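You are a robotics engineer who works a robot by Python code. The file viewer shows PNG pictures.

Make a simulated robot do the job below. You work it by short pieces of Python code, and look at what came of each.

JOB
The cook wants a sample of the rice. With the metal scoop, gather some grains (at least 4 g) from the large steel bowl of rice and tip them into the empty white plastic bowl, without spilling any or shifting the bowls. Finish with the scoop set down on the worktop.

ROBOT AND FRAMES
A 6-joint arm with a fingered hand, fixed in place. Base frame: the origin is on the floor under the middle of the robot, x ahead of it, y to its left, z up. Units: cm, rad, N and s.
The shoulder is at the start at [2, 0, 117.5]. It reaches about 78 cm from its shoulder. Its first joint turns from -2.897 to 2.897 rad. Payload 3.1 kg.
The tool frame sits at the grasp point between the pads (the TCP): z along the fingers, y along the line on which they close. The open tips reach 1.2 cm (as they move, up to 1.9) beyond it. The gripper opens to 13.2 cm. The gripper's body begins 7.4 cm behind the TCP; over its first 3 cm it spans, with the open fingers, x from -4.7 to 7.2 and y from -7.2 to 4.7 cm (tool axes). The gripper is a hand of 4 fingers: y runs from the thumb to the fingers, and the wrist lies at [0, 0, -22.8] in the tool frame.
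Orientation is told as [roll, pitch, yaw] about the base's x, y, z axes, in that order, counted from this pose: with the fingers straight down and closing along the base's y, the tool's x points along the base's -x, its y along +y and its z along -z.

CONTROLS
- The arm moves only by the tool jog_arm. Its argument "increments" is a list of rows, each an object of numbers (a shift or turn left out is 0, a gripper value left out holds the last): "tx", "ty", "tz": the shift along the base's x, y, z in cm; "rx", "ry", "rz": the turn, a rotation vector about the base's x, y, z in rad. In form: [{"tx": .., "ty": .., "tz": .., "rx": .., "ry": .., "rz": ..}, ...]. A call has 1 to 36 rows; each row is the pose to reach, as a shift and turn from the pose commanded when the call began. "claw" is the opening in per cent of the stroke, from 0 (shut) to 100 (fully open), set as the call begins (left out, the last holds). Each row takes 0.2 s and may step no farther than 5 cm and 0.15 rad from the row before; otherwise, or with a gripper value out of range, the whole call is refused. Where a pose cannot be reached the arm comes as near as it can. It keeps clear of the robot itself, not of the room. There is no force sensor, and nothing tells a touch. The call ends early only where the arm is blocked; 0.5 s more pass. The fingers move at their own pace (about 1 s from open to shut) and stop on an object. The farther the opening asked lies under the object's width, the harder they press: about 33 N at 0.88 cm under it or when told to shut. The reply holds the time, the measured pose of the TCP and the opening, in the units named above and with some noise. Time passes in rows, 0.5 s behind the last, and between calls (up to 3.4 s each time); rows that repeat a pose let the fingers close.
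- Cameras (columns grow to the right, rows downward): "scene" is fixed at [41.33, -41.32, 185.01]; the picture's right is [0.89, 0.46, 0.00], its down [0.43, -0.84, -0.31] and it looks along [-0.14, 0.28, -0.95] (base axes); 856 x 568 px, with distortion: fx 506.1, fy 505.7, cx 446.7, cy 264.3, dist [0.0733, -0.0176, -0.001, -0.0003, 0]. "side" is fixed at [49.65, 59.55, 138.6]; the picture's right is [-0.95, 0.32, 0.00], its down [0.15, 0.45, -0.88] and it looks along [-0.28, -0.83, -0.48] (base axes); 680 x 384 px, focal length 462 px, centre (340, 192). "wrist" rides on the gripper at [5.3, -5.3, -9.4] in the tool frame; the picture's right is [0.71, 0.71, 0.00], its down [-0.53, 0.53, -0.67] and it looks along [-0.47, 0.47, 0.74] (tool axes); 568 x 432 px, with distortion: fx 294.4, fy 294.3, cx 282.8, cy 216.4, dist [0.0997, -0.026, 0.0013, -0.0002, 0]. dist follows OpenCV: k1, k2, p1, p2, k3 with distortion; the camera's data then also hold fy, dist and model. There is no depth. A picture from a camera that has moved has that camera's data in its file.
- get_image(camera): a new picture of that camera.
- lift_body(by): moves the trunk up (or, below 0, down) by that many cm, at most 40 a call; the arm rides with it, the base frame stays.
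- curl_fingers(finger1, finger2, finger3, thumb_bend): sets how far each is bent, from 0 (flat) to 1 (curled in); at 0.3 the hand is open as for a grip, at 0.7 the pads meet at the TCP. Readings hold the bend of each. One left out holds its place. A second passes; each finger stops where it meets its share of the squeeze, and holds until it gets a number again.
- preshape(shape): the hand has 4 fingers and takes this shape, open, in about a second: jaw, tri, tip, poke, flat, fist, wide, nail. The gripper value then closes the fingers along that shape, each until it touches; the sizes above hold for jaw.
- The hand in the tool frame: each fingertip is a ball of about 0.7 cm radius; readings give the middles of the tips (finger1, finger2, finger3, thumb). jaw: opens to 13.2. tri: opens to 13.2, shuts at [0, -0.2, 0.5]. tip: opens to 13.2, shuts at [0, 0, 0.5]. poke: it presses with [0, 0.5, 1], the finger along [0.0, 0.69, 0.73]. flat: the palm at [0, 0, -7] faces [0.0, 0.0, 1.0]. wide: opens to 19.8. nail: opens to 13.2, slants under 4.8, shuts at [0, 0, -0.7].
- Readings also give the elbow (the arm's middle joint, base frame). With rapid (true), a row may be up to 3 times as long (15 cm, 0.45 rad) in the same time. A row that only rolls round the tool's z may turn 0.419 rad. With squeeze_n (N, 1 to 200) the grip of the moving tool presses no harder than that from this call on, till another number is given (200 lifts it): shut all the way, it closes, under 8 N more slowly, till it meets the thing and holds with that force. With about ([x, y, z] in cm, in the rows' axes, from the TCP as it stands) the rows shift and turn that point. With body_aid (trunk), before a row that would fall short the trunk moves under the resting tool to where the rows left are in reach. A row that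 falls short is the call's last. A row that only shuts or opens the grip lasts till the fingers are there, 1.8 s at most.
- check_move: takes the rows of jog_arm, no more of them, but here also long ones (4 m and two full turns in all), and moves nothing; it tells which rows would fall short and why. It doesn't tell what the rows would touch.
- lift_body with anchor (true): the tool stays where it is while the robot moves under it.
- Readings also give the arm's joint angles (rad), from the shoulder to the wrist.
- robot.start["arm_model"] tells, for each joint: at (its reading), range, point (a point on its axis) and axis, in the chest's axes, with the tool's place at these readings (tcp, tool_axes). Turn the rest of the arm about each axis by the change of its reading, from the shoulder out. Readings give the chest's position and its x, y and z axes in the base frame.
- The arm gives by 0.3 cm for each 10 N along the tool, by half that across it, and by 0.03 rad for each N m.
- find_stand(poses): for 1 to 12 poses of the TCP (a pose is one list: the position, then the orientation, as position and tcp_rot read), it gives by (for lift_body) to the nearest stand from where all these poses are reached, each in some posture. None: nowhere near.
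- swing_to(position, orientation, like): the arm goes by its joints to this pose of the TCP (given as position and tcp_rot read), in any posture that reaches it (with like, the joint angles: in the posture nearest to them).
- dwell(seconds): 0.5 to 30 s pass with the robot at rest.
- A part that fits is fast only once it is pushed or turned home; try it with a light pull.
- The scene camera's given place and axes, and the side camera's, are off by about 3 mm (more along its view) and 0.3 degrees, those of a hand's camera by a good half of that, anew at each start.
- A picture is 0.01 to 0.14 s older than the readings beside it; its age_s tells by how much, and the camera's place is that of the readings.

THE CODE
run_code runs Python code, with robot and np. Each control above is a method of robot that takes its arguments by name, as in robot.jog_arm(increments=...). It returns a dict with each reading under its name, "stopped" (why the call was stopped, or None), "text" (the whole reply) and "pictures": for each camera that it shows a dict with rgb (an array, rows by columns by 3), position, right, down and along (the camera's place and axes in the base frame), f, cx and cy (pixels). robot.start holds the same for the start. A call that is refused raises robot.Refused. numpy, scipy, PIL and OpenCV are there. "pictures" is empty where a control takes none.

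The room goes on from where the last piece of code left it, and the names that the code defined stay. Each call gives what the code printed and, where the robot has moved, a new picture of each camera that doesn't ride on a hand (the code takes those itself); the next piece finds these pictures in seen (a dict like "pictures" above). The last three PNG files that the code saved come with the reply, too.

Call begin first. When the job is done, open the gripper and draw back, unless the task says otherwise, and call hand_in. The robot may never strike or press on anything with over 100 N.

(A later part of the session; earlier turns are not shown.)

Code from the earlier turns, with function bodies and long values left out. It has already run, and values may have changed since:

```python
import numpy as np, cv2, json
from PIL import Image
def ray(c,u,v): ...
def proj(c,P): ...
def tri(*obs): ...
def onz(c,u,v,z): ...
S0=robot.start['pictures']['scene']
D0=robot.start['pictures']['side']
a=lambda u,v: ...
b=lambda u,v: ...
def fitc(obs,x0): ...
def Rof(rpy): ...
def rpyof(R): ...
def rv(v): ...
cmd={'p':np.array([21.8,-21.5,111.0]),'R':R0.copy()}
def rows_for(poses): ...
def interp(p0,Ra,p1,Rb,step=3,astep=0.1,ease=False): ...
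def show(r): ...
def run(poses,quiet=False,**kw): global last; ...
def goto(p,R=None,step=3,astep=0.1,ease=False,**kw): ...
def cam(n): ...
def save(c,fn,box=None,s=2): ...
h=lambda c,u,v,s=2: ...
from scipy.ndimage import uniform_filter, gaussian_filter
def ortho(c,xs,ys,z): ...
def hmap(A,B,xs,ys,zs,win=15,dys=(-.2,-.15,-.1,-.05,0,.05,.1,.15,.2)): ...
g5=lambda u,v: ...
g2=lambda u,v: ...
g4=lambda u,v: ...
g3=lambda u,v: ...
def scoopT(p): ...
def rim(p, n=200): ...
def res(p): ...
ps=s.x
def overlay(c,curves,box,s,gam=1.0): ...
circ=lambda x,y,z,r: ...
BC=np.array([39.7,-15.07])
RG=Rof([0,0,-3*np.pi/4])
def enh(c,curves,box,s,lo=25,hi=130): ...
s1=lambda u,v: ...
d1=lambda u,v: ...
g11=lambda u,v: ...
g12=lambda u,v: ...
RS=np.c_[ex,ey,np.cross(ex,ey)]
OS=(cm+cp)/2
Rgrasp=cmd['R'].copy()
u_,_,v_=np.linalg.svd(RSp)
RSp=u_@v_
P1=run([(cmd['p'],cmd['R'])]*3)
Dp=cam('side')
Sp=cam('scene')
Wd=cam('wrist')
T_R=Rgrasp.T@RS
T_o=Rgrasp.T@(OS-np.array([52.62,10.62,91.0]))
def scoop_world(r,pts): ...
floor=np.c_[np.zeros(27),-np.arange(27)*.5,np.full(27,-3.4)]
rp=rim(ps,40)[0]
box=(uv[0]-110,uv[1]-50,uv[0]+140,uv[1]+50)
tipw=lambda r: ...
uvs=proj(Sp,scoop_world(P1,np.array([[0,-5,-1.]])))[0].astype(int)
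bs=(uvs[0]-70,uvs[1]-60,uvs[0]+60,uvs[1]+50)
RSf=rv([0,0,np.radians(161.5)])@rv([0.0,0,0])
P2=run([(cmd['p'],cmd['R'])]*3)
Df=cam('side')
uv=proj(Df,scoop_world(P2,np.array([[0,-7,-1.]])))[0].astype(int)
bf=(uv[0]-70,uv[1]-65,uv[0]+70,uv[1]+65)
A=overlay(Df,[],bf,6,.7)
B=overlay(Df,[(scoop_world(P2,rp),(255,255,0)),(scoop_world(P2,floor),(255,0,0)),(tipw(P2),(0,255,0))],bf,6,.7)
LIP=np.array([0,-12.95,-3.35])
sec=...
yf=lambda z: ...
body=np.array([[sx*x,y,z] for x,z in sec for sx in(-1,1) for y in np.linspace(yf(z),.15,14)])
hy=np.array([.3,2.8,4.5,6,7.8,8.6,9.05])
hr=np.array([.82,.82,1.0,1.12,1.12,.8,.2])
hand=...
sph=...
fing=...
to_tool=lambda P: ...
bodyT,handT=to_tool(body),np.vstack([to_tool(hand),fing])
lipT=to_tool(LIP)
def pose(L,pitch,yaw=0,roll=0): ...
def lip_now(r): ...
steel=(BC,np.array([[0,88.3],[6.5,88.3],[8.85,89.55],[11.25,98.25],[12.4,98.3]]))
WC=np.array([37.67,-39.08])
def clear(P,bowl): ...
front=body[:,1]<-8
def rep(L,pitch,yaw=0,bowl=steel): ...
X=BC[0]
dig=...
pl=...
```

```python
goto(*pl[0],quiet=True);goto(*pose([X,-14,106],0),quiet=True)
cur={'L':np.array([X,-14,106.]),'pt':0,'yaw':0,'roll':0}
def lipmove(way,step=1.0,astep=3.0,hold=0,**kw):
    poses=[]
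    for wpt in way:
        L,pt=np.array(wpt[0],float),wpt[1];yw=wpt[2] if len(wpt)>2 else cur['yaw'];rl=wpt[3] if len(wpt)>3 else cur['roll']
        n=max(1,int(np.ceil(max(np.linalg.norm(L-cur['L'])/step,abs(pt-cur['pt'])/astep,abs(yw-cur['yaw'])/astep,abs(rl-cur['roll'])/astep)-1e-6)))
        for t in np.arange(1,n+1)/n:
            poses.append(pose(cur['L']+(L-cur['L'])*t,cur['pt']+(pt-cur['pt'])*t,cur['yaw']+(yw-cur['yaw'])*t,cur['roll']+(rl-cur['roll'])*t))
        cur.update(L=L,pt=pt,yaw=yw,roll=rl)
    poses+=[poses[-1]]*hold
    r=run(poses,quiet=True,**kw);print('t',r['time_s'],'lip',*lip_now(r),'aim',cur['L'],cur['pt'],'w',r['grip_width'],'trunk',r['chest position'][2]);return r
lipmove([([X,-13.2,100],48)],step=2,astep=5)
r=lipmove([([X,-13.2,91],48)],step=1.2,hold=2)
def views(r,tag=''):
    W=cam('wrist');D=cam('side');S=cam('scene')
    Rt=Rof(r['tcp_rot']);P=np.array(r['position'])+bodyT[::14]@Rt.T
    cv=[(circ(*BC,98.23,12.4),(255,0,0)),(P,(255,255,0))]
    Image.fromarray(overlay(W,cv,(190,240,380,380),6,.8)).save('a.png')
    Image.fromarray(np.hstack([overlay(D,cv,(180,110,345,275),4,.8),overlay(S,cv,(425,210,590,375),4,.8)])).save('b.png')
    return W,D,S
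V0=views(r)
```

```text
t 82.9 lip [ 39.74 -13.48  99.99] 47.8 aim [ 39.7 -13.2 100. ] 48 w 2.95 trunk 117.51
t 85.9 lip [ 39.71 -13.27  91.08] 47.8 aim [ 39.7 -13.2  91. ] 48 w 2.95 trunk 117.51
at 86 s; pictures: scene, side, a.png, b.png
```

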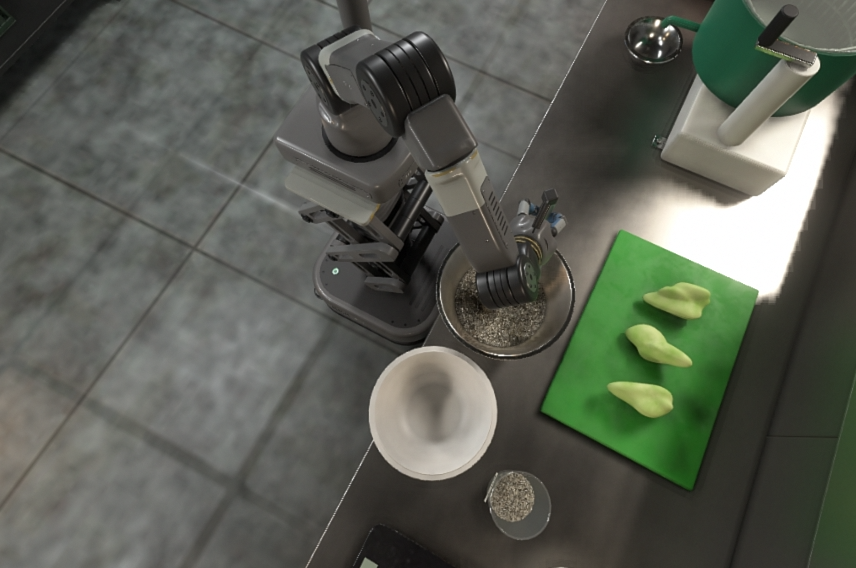

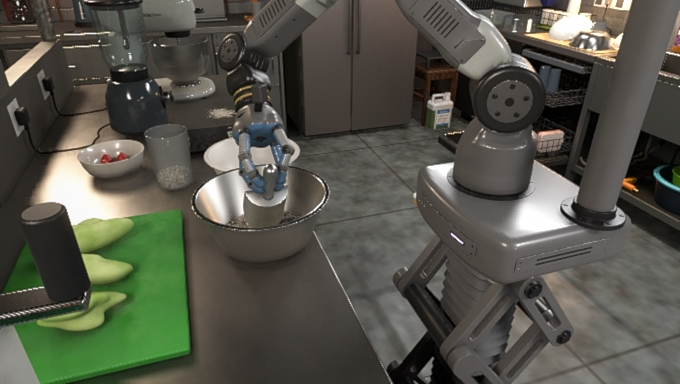

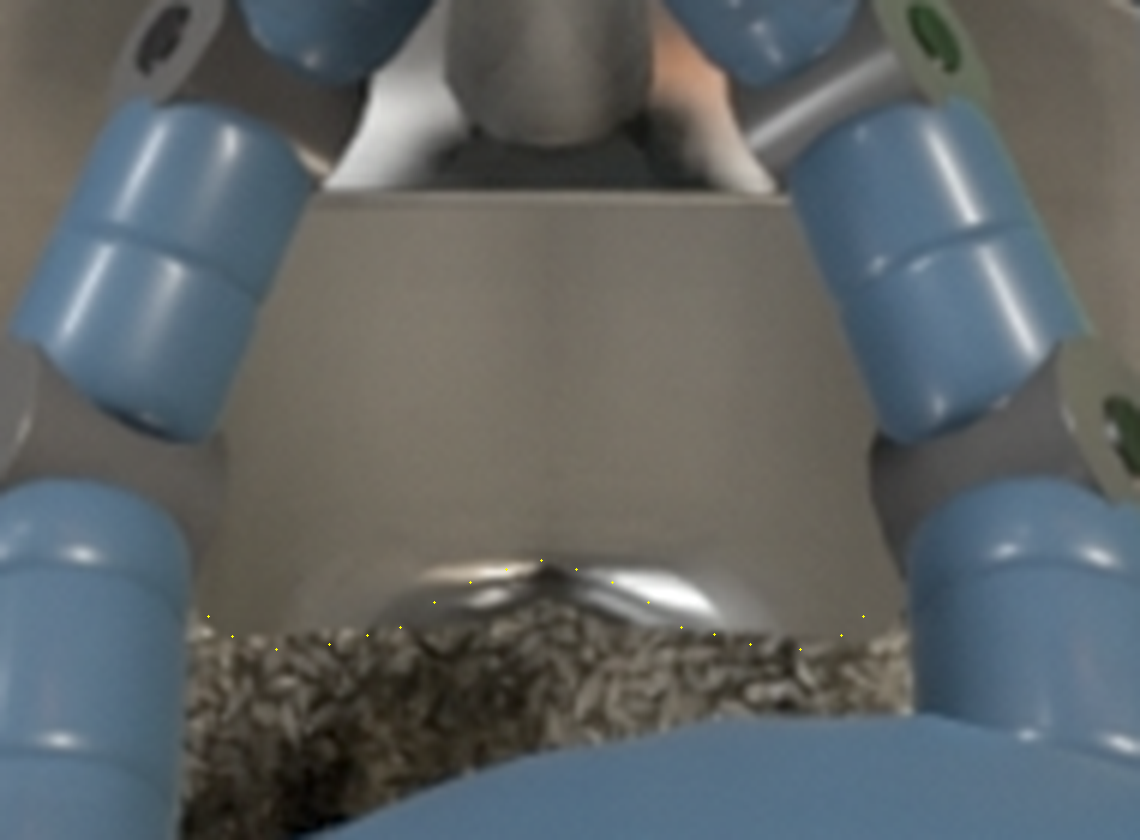

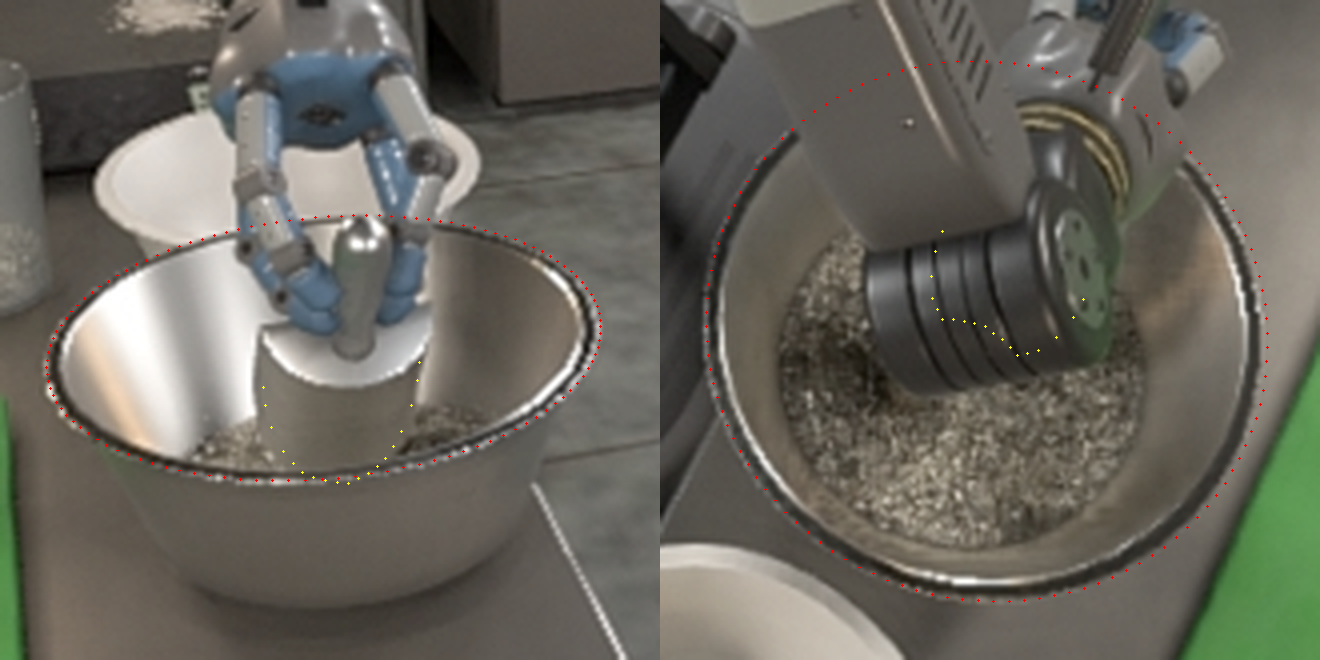

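```python
def edge(W,x0,x1,y0,y1):
    g=W['rgb'][y0:y1,x0:x1].astype(float).mean((1,2));d=np.abs(np.diff(g));i=d.argmax()
    lo=max(i-1,0);ww=d[lo:i+2];return round(y0+.5+float((np.arange(lo,lo+len(ww))*ww).sum()/ww.sum()),2)
def track(W): return edge(W,268,296,266,280),edge(W,279,287,58,76)
print(track(V0[0]))
ims=[]
for y,z in [(-13.3,90),(-13.4,89.5),(-13.5,89.1),(-13.6,88.8)]:
    r=lipmove([([X,y,z],48)],step=.3,hold=1);W=cam('wrist');print(track(W),r['fingertips'])
    ims.append(overlay(W,[],(200,260,370,370),4,.8))
Image.fromarray(np.vstack([np.hstack(ims[:2]),np.hstack(ims[2:])])).save('c.png')
```

```text
(271.29, 63.65)
t 86.9 lip [ 39.89 -13.37  90.08] 47.8 aim [ 39.7 -13.3  90. ] 48 w 2.95 trunk 117.51
(271.24, 63.68) [[1.91, -0.01, 0.39], [0.03, 1.55, 0.28], [-1.57, -0.03, 0.34], [0.05, -1.86, 0.33]]
t 87.6 lip [ 39.73 -13.48  89.53] 47.8 aim [ 39.7 -13.4  89.5] 48 w 2.95 trunk 117.51
(271.27, 63.66) [[1.91, -0.01, 0.39], [0.03, 1.55, 0.28], [-1.57, -0.03, 0.34], [0.05, -1.86, 0.33]]
t 88.6 lip [ 39.69 -13.54  89.02] 47.8 aim [ 39.7 -13.5  89.1] 48 w 2.95 trunk 117.51
(271.73, 63.33) [[1.91, -0.01, 0.39], [0.03, 1.55, 0.28], [-1.57, -0.03, 0.34], [0.05, -1.86, 0.33]]
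t 89.5 lip [ 39.79 -13.61  88.91] 47.8 aim [ 39.7 -13.6  88.8] 48 w 2.95 trunk 117.51
(272.32, 63.14) [[1.91, -0.01, 0.39], [0.03, 1.55, 0.28], [-1.57, -0.03, 0.34], [0.05, -1.86, 0.33]]
at 90 s; pictures: scene, side, c.png
```

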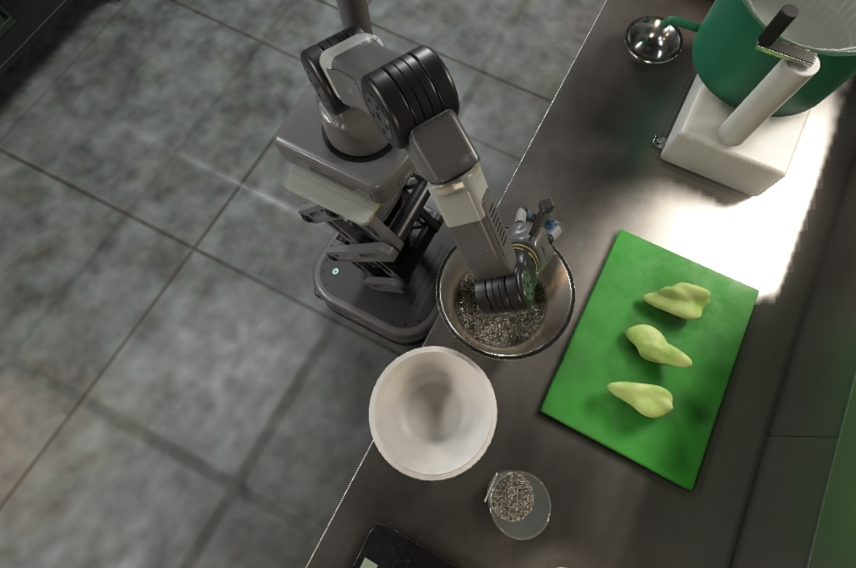

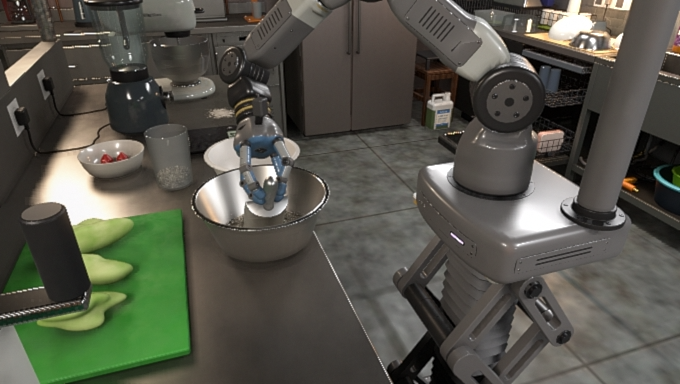

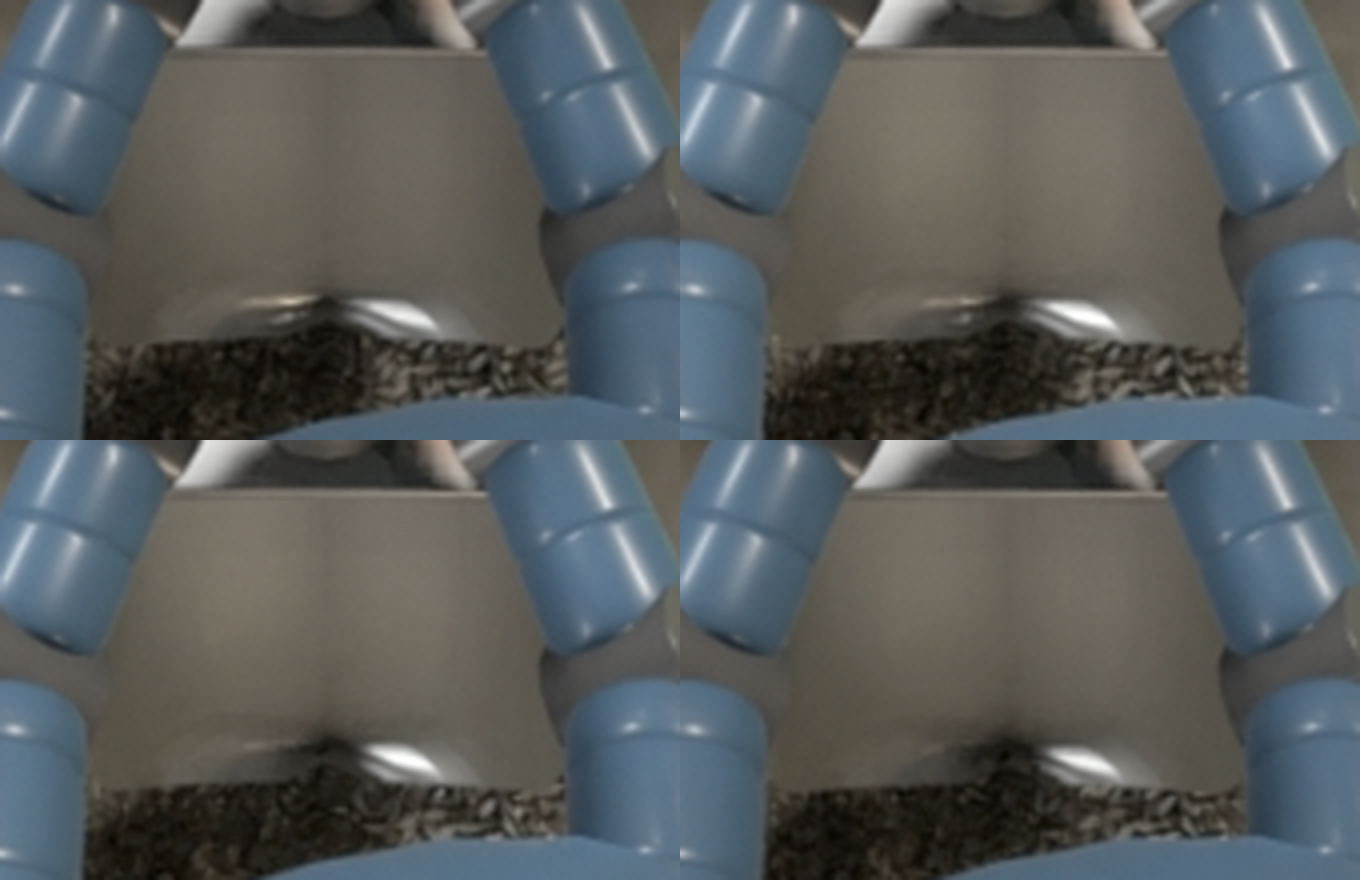

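```python
def bowlshift(S,ref=S0):
    out=[]
    for (c,z,r0,r1,ang) in [(BC,98.23,11,13.2,(-2.6,0.2)),(WC,96.3,9.8,11.6,(-3.1,0.6))]:
        xs=np.arange(-15,15,.05)+c[0];ys=np.arange(-15,15,.05)+c[1]
        Xg,Yg=np.meshgrid(xs-c[0],ys-c[1]);rr=np.hypot(Xg,Yg);aa=np.arctan2(Yg,Xg)
        m=((rr>r0)&(rr<r1)&(aa>ang[0])&(aa<ang[1])).astype(np.float32)
        def f(I):
            g=np.log(ortho(I,xs,ys,z).clip(1,255)+10);return gaussian_filter(g,1.5)-gaussian_filter(g,8)
        p,q=f(ref),f(S);M=cv2.matchTemplate(q,(p*m)[40:-40,40:-40].astype(np.float32),cv2.TM_CCORR)
        j,i=np.unravel_index(M.argmax(),M.shape);out.append((round((i-40)*.05,2),round((j-40)*.05,2)))
    return [tuple(map(float,o)) for o in out]
print(bowlshift(cam('scene')))
ims=[]
for y,z,pt in [(-14.5,88.9,44),(-15.5,88.9,40.5)]:
    r=lipmove([([X,y,z],pt)],step=.3,hold=1);W=cam('wrist');print(track(W),bowlshift(cam('scene')))
    ims.append(overlay(W,[],(200,260,370,370),6,.7))
Image.fromarray(np.vstack(ims)).save('c.png')
save(cam('scene'),'b.png',(435,225,580,365),7)
```

```text
[(0.0, 0.0), (0.0, 0.0)]
t 95.2 lip [ 39.7  -14.45  88.91] 44.2 aim [ 39.7 -14.5  88.9] 44 w 2.95 trunk 117.51
(271.37, 63.54) [(0.0, 0.0), (0.0, 0.0)]
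t 97.4 lip [ 39.62 -15.47  88.93] 40.5 aim [ 39.7 -15.5  88.9] 40.5 w 2.95 trunk 117.51
(271.46, 63.63) [(0.0, 0.0), (0.0, 0.0)]
at 99 s; pictures: scene, side, c.png, b.png
```

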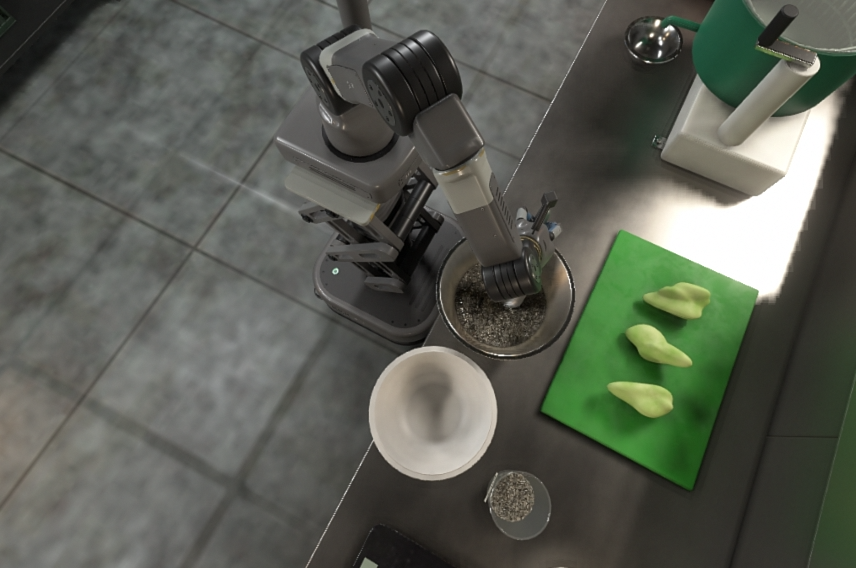

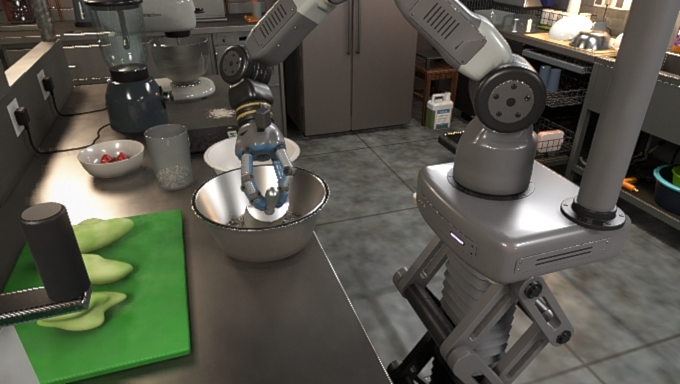

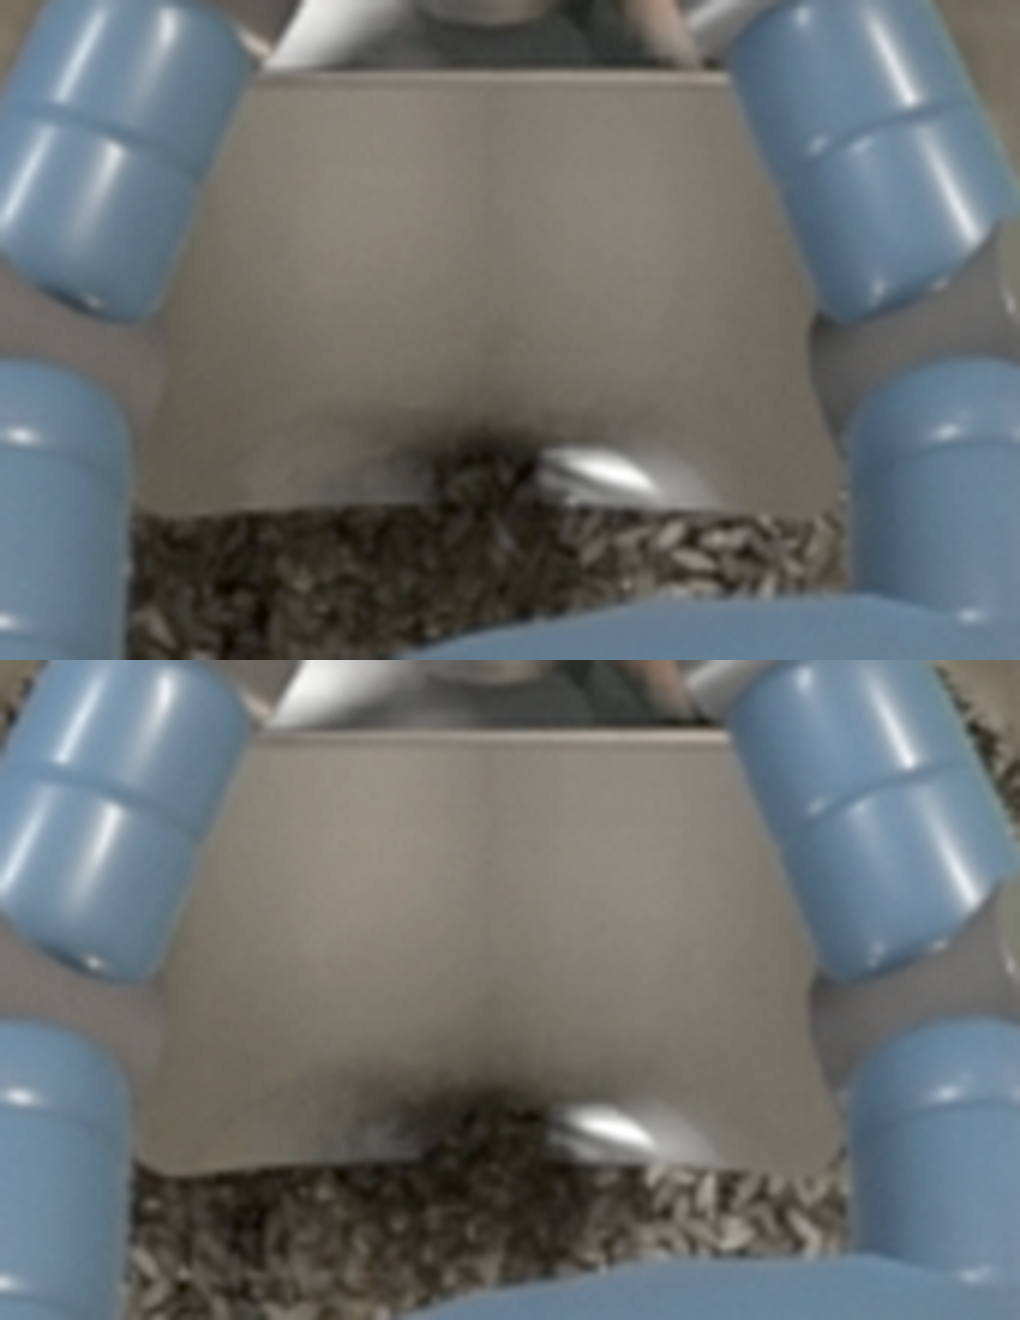

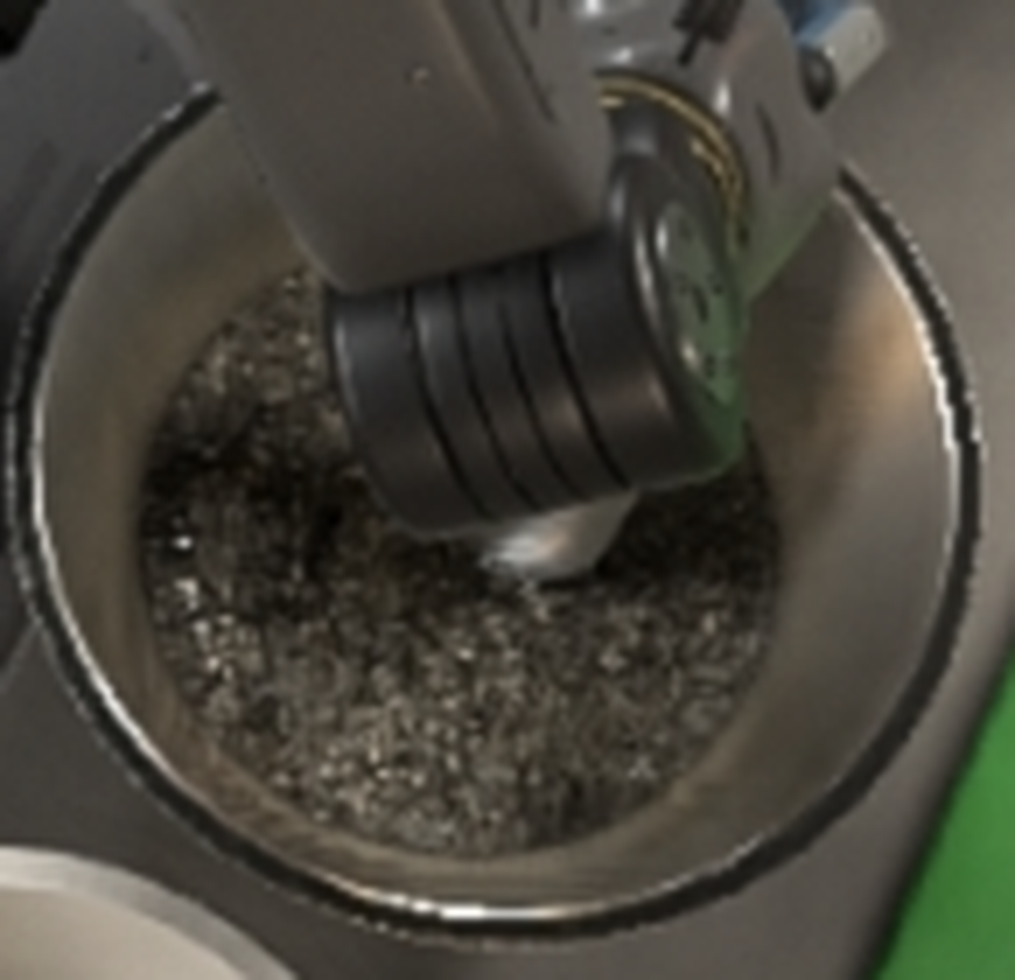

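```python
ims=[]
for y,z,pt in [(-16.7,88.7,37),(-18,88.6,33.5),(-19.3,88.6,30.5),(-20.6,88.6,28.5)]:
    r=lipmove([([X,y,z],pt)],step=.35,hold=0);W=cam('wrist');tk=track(W);bs_=bowlshift(cam('scene'));print(tk,bs_)
    ims.append(overlay(W,[],(200,260,370,370),4,.7))
    if np.hypot(*bs_[0])>.15 or tk[0]>273.5: break
while len(ims)<4: ims.append(ims[-1]*0)
Image.fromarray(np.vstack([np.hstack(ims[:2]),np.hstack(ims[2:])])).save('c.png')
save(cam('scene'),'b.png',(435,225,580,365),7)
```

```text
t 103.7 lip [ 39.61 -16.69  88.78] 37.1 aim [ 39.7 -16.7  88.7] 37 w 2.95 trunk 117.51
(271.47, 63.4) [(0.0, 0.0), (0.0, 0.0)]
t 106.2 lip [ 39.6  -17.99  88.65] 33.6 aim [ 39.7 -18.   88.6] 33.5 w 2.96 trunk 117.51
(271.47, 63.31) [(0.0, 0.0), (0.0, 0.0)]
t 108.6 lip [ 39.61 -19.39  88.56] 30.4 aim [ 39.7 -19.3  88.6] 30.5 w 2.96 trunk 117.51
(271.38, 63.25) [(0.0, 0.0), (0.0, 0.0)]
t 111.0 lip [ 39.72 -20.55  88.63] 28.5 aim [ 39.7 -20.6  88.6] 28.5 w 2.96 trunk 117.51
(271.39, 63.14) [(0.0, 0.0), (0.0, 0.0)]
at 113 s; pictures: scene, side, c.png, b.png
```

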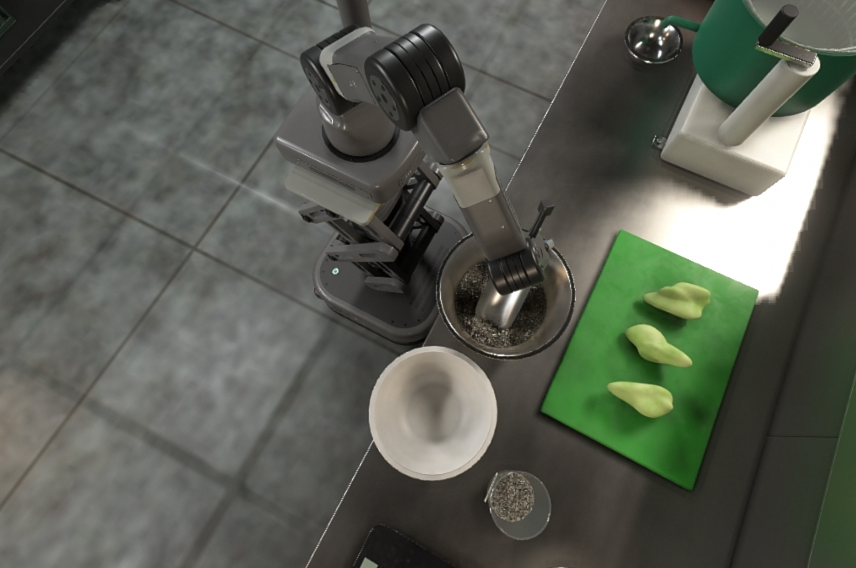

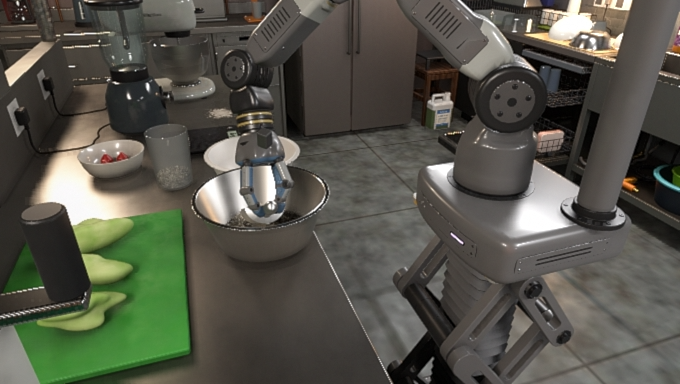

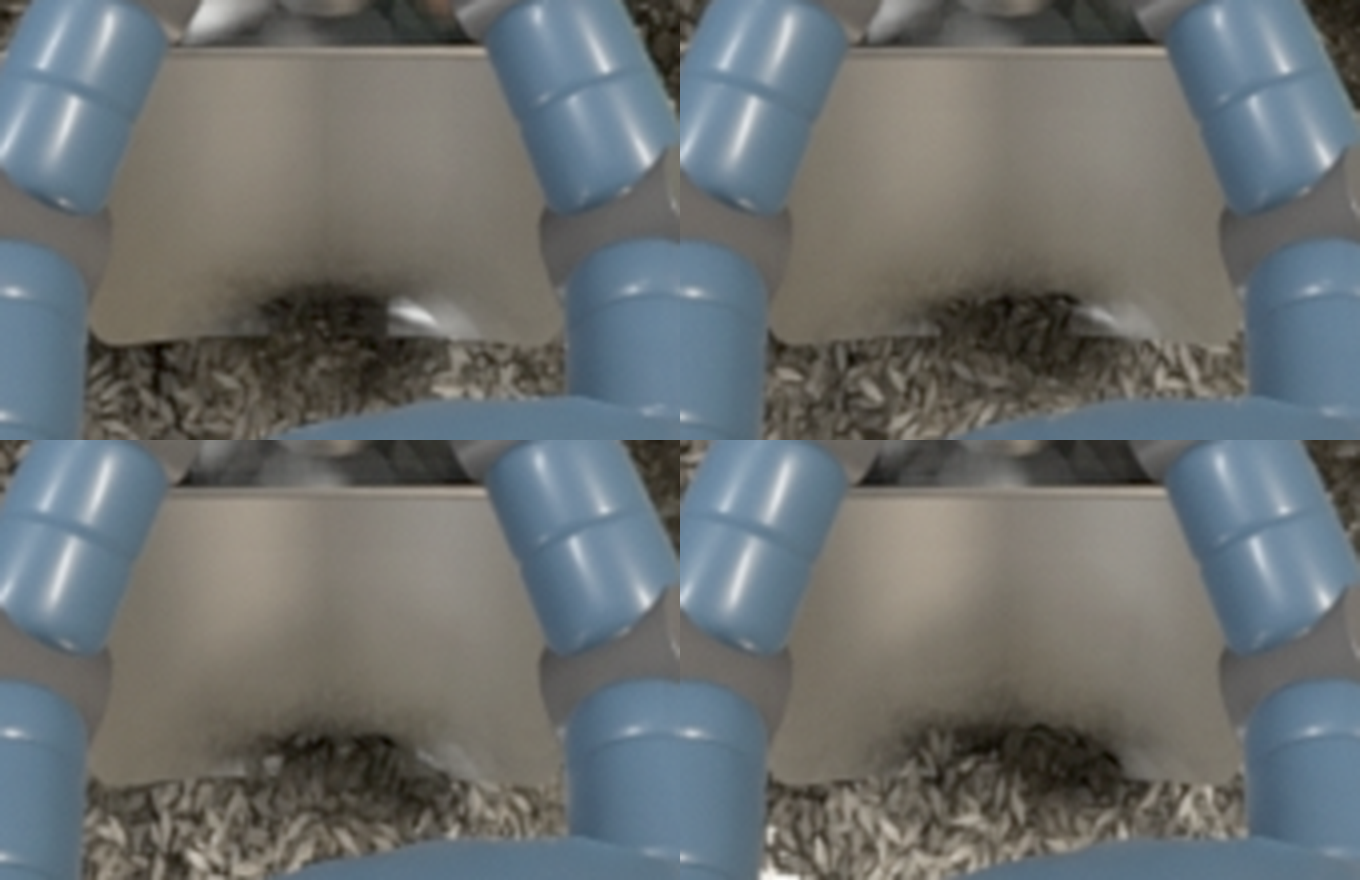

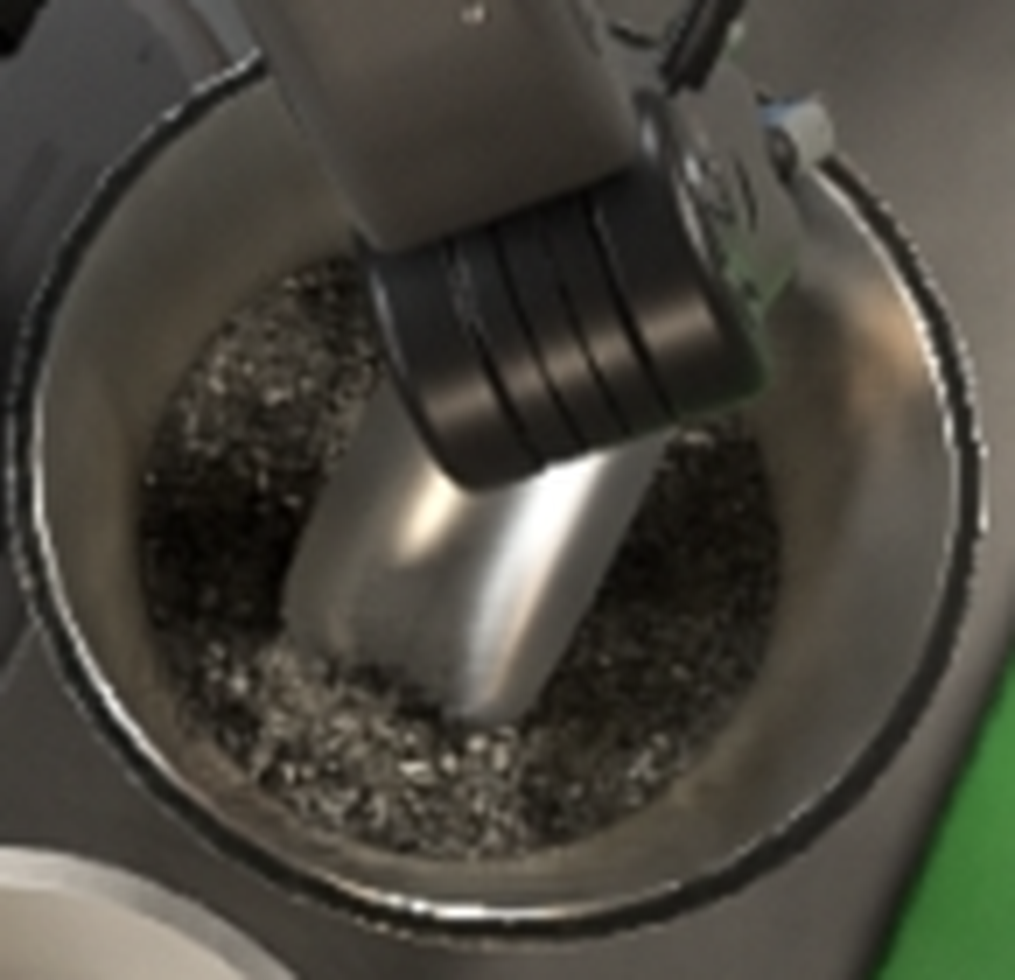

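```python
def steps(lst,step=.35,astep=1.5,lim=.2):
    ims=[]
    for wpt in lst:
        y,z,pt=wpt
        r=lipmove([([X,y,z],pt)],step=step,astep=astep);W=cam('wrist');tk=track(W);bs_=bowlshift(cam('scene'));print(tk,bs_,rep([X,y,z],pt))
        ims.append(overlay(W,[],(200,260,370,370),4,.7))
        if np.hypot(*bs_[0])>lim or abs(tk[0]-271.4)>2.5: print('halt');break
    while len(ims)%2: ims.append(ims[-1]*0)
    Image.fromarray(np.vstack([np.hstack(ims[i:i+2]) for i in range(0,len(ims),2)])).save('c.png')
    save(cam('scene'),'b.png',(435,225,580,365),7)
steps([(-21.5,88.65,26.5),(-22.2,88.95,25),(-22.8,89.3,23.5),(-23.2,89.7,22)])
```

```text
t 117.5 lip [ 39.67 -21.39  88.59] 26.6 aim [ 39.7  -21.5   88.65] 26.5 w 2.96 trunk 117.51
(271.38, 63.36) [(0.0, 0.0), (0.0, 0.0)] (np.float64(0.34), np.float64(2.6), np.float64(0.91))
t 119.8 lip [ 39.63 -22.18  88.93] 25.0 aim [ 39.7  -22.2   88.95] 25 w 2.96 trunk 117.51
(270.2, 63.77) [(0.0, 0.0), (0.0, 0.0)] (np.float64(0.28), np.float64(2.78), np.float64(0.95))
t 121.7 lip [ 39.64 -22.69  89.3 ] 23.3 aim [ 39.7 -22.8  89.3] 23.5 w 2.95 trunk 117.51
(270.29, 64.05) [(0.0, 0.0), (0.0, 0.0)] (np.float64(0.31), np.float64(3.01), np.float64(1.03))
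t 123.5 lip [ 39.69 -23.21  89.58] 22.3 aim [ 39.7 -23.2  89.7] 22 w 2.95 trunk 117.51
(269.76, 60.06) [(0.0, 0.0), (0.0, 0.0)] (np.float64(0.32), np.float64(3.29), np.float64(1.08))
at 125 s; pictures: scene, side, c.png, b.png
```

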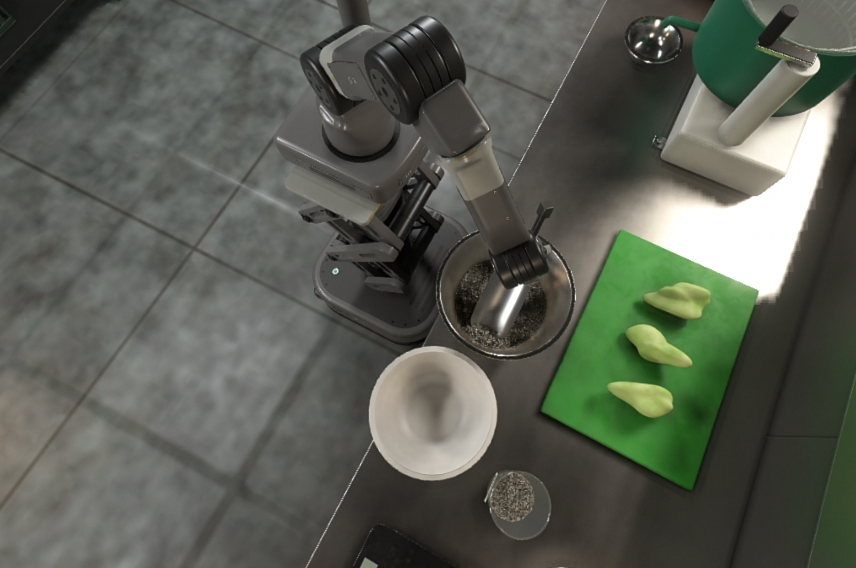

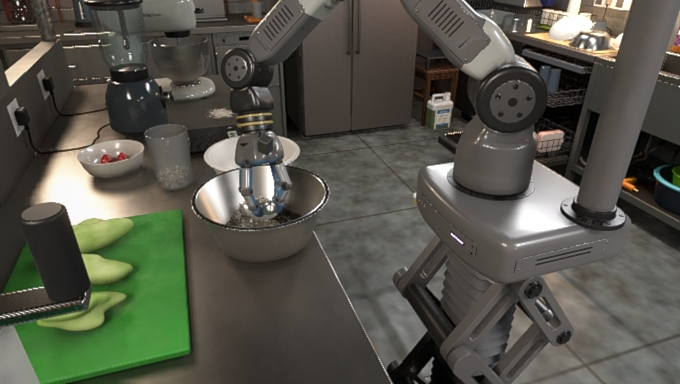

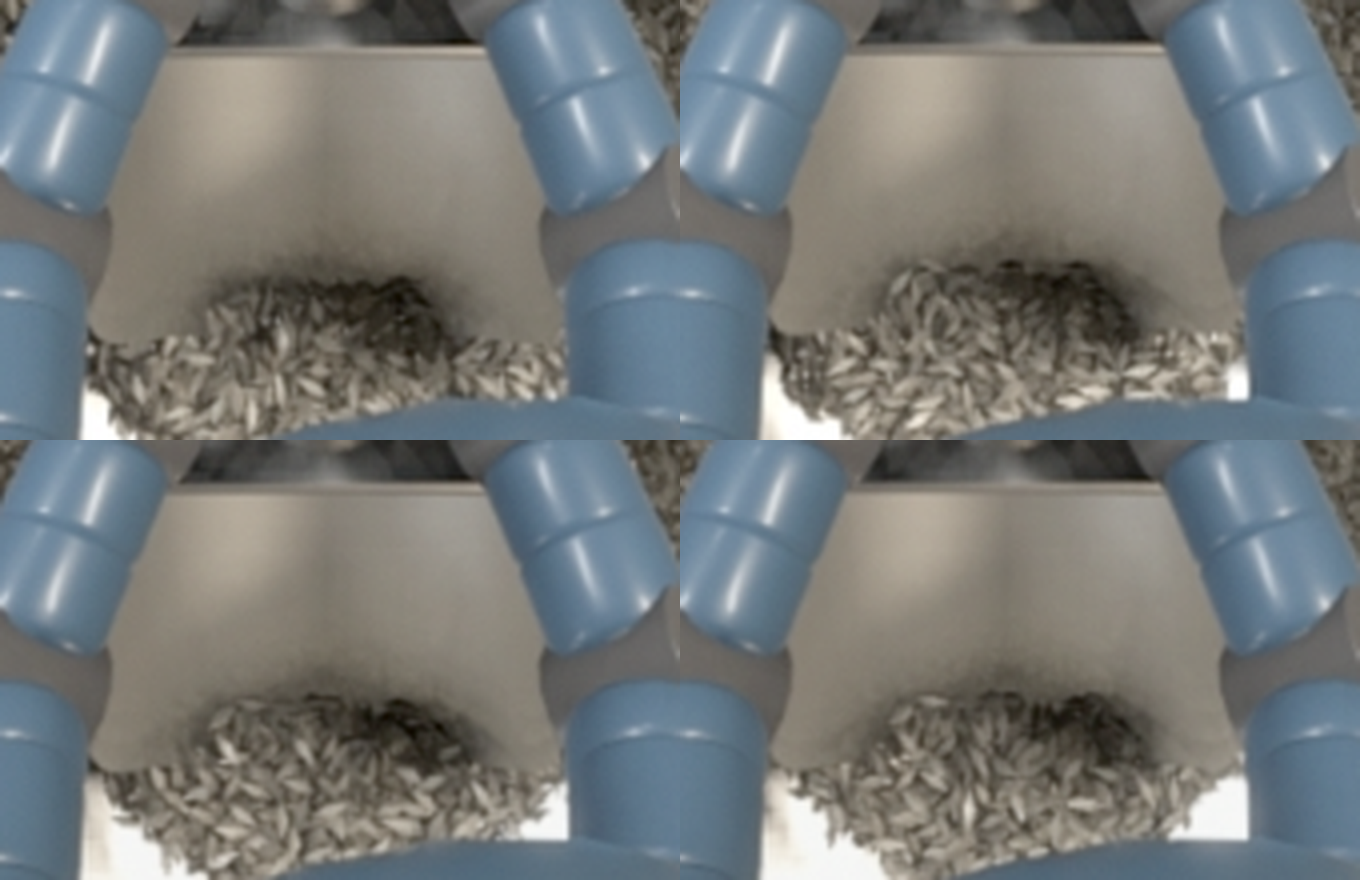

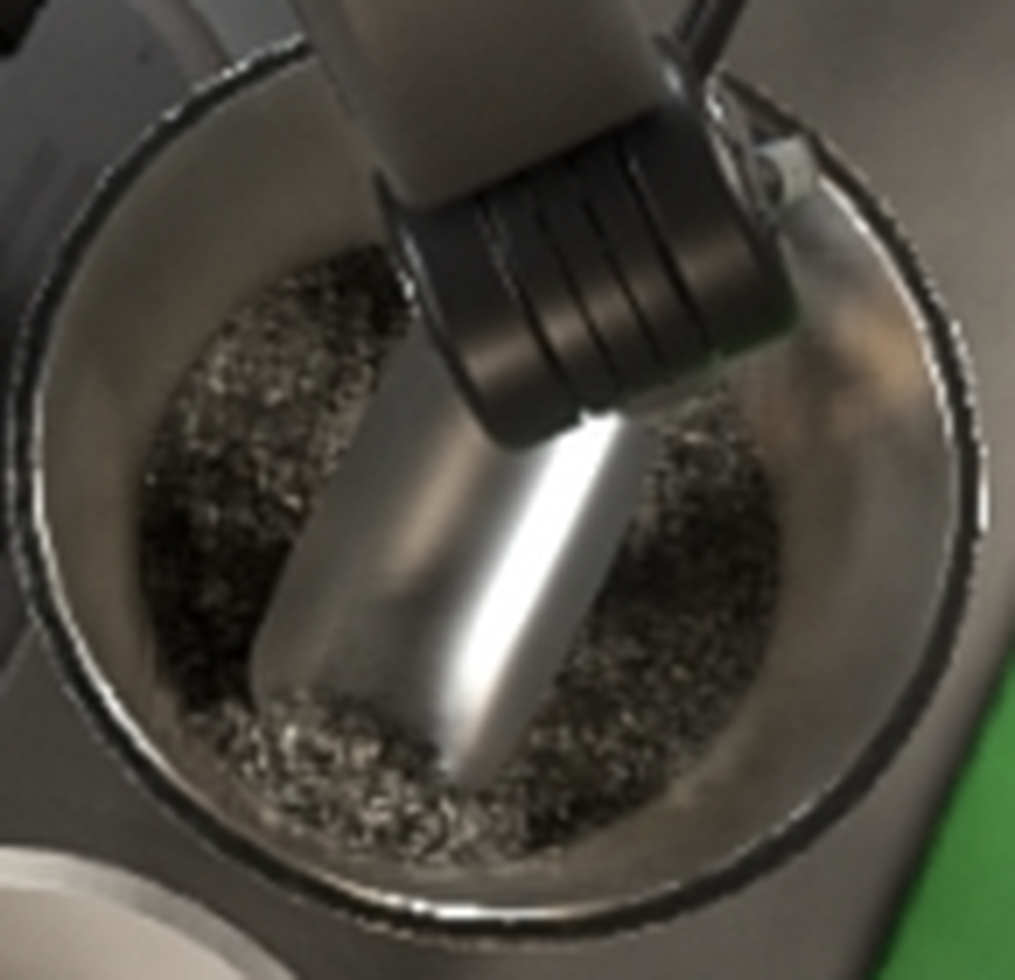

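```python
steps([(-23.35,90.4,20),(-23.55,91.1,18),(-23.8,92,15),(-24.1,93,12)],step=.3,astep=1)
```

```text
t 129.8 lip [ 39.66 -23.37  90.48] 19.8 aim [ 39.7  -23.35  90.4 ] 20 w 2.93 trunk 117.51
(273.52, 63.16) [(0.0, 0.0), (0.0, 0.0)] (np.float64(0.4), np.float64(3.82), np.float64(1.0))
t 132.0 lip [ 39.54 -23.49  91.03] 18.0 aim [ 39.7  -23.55  91.1 ] 18 w 2.93 trunk 117.51
(273.59, 63.39) [(0.0, 0.0), (0.0, 0.0)] (np.float64(0.42), np.float64(4.36), np.float64(0.97))
t 134.4 lip [ 39.7  -23.88  91.87] 15.1 aim [ 39.7 -23.8  92. ] 15 w 2.96 trunk 117.51
(273.57, 63.5) [(0.0, 0.0), (0.0, 0.0)] (np.float64(0.47), np.float64(4.71), np.float64(0.8))
t 136.7 lip [ 39.74 -24.17  93.07] 11.6 aim [ 39.7 -24.1  93. ] 12 w 2.96 trunk 117.51
(273.41, 63.46) [(0.0, 0.0), (0.0, 0.0)] (np.float64(0.5), np.float64(4.85), np.float64(0.76))
at 137 s; pictures: scene, side, c.png, b.png
```

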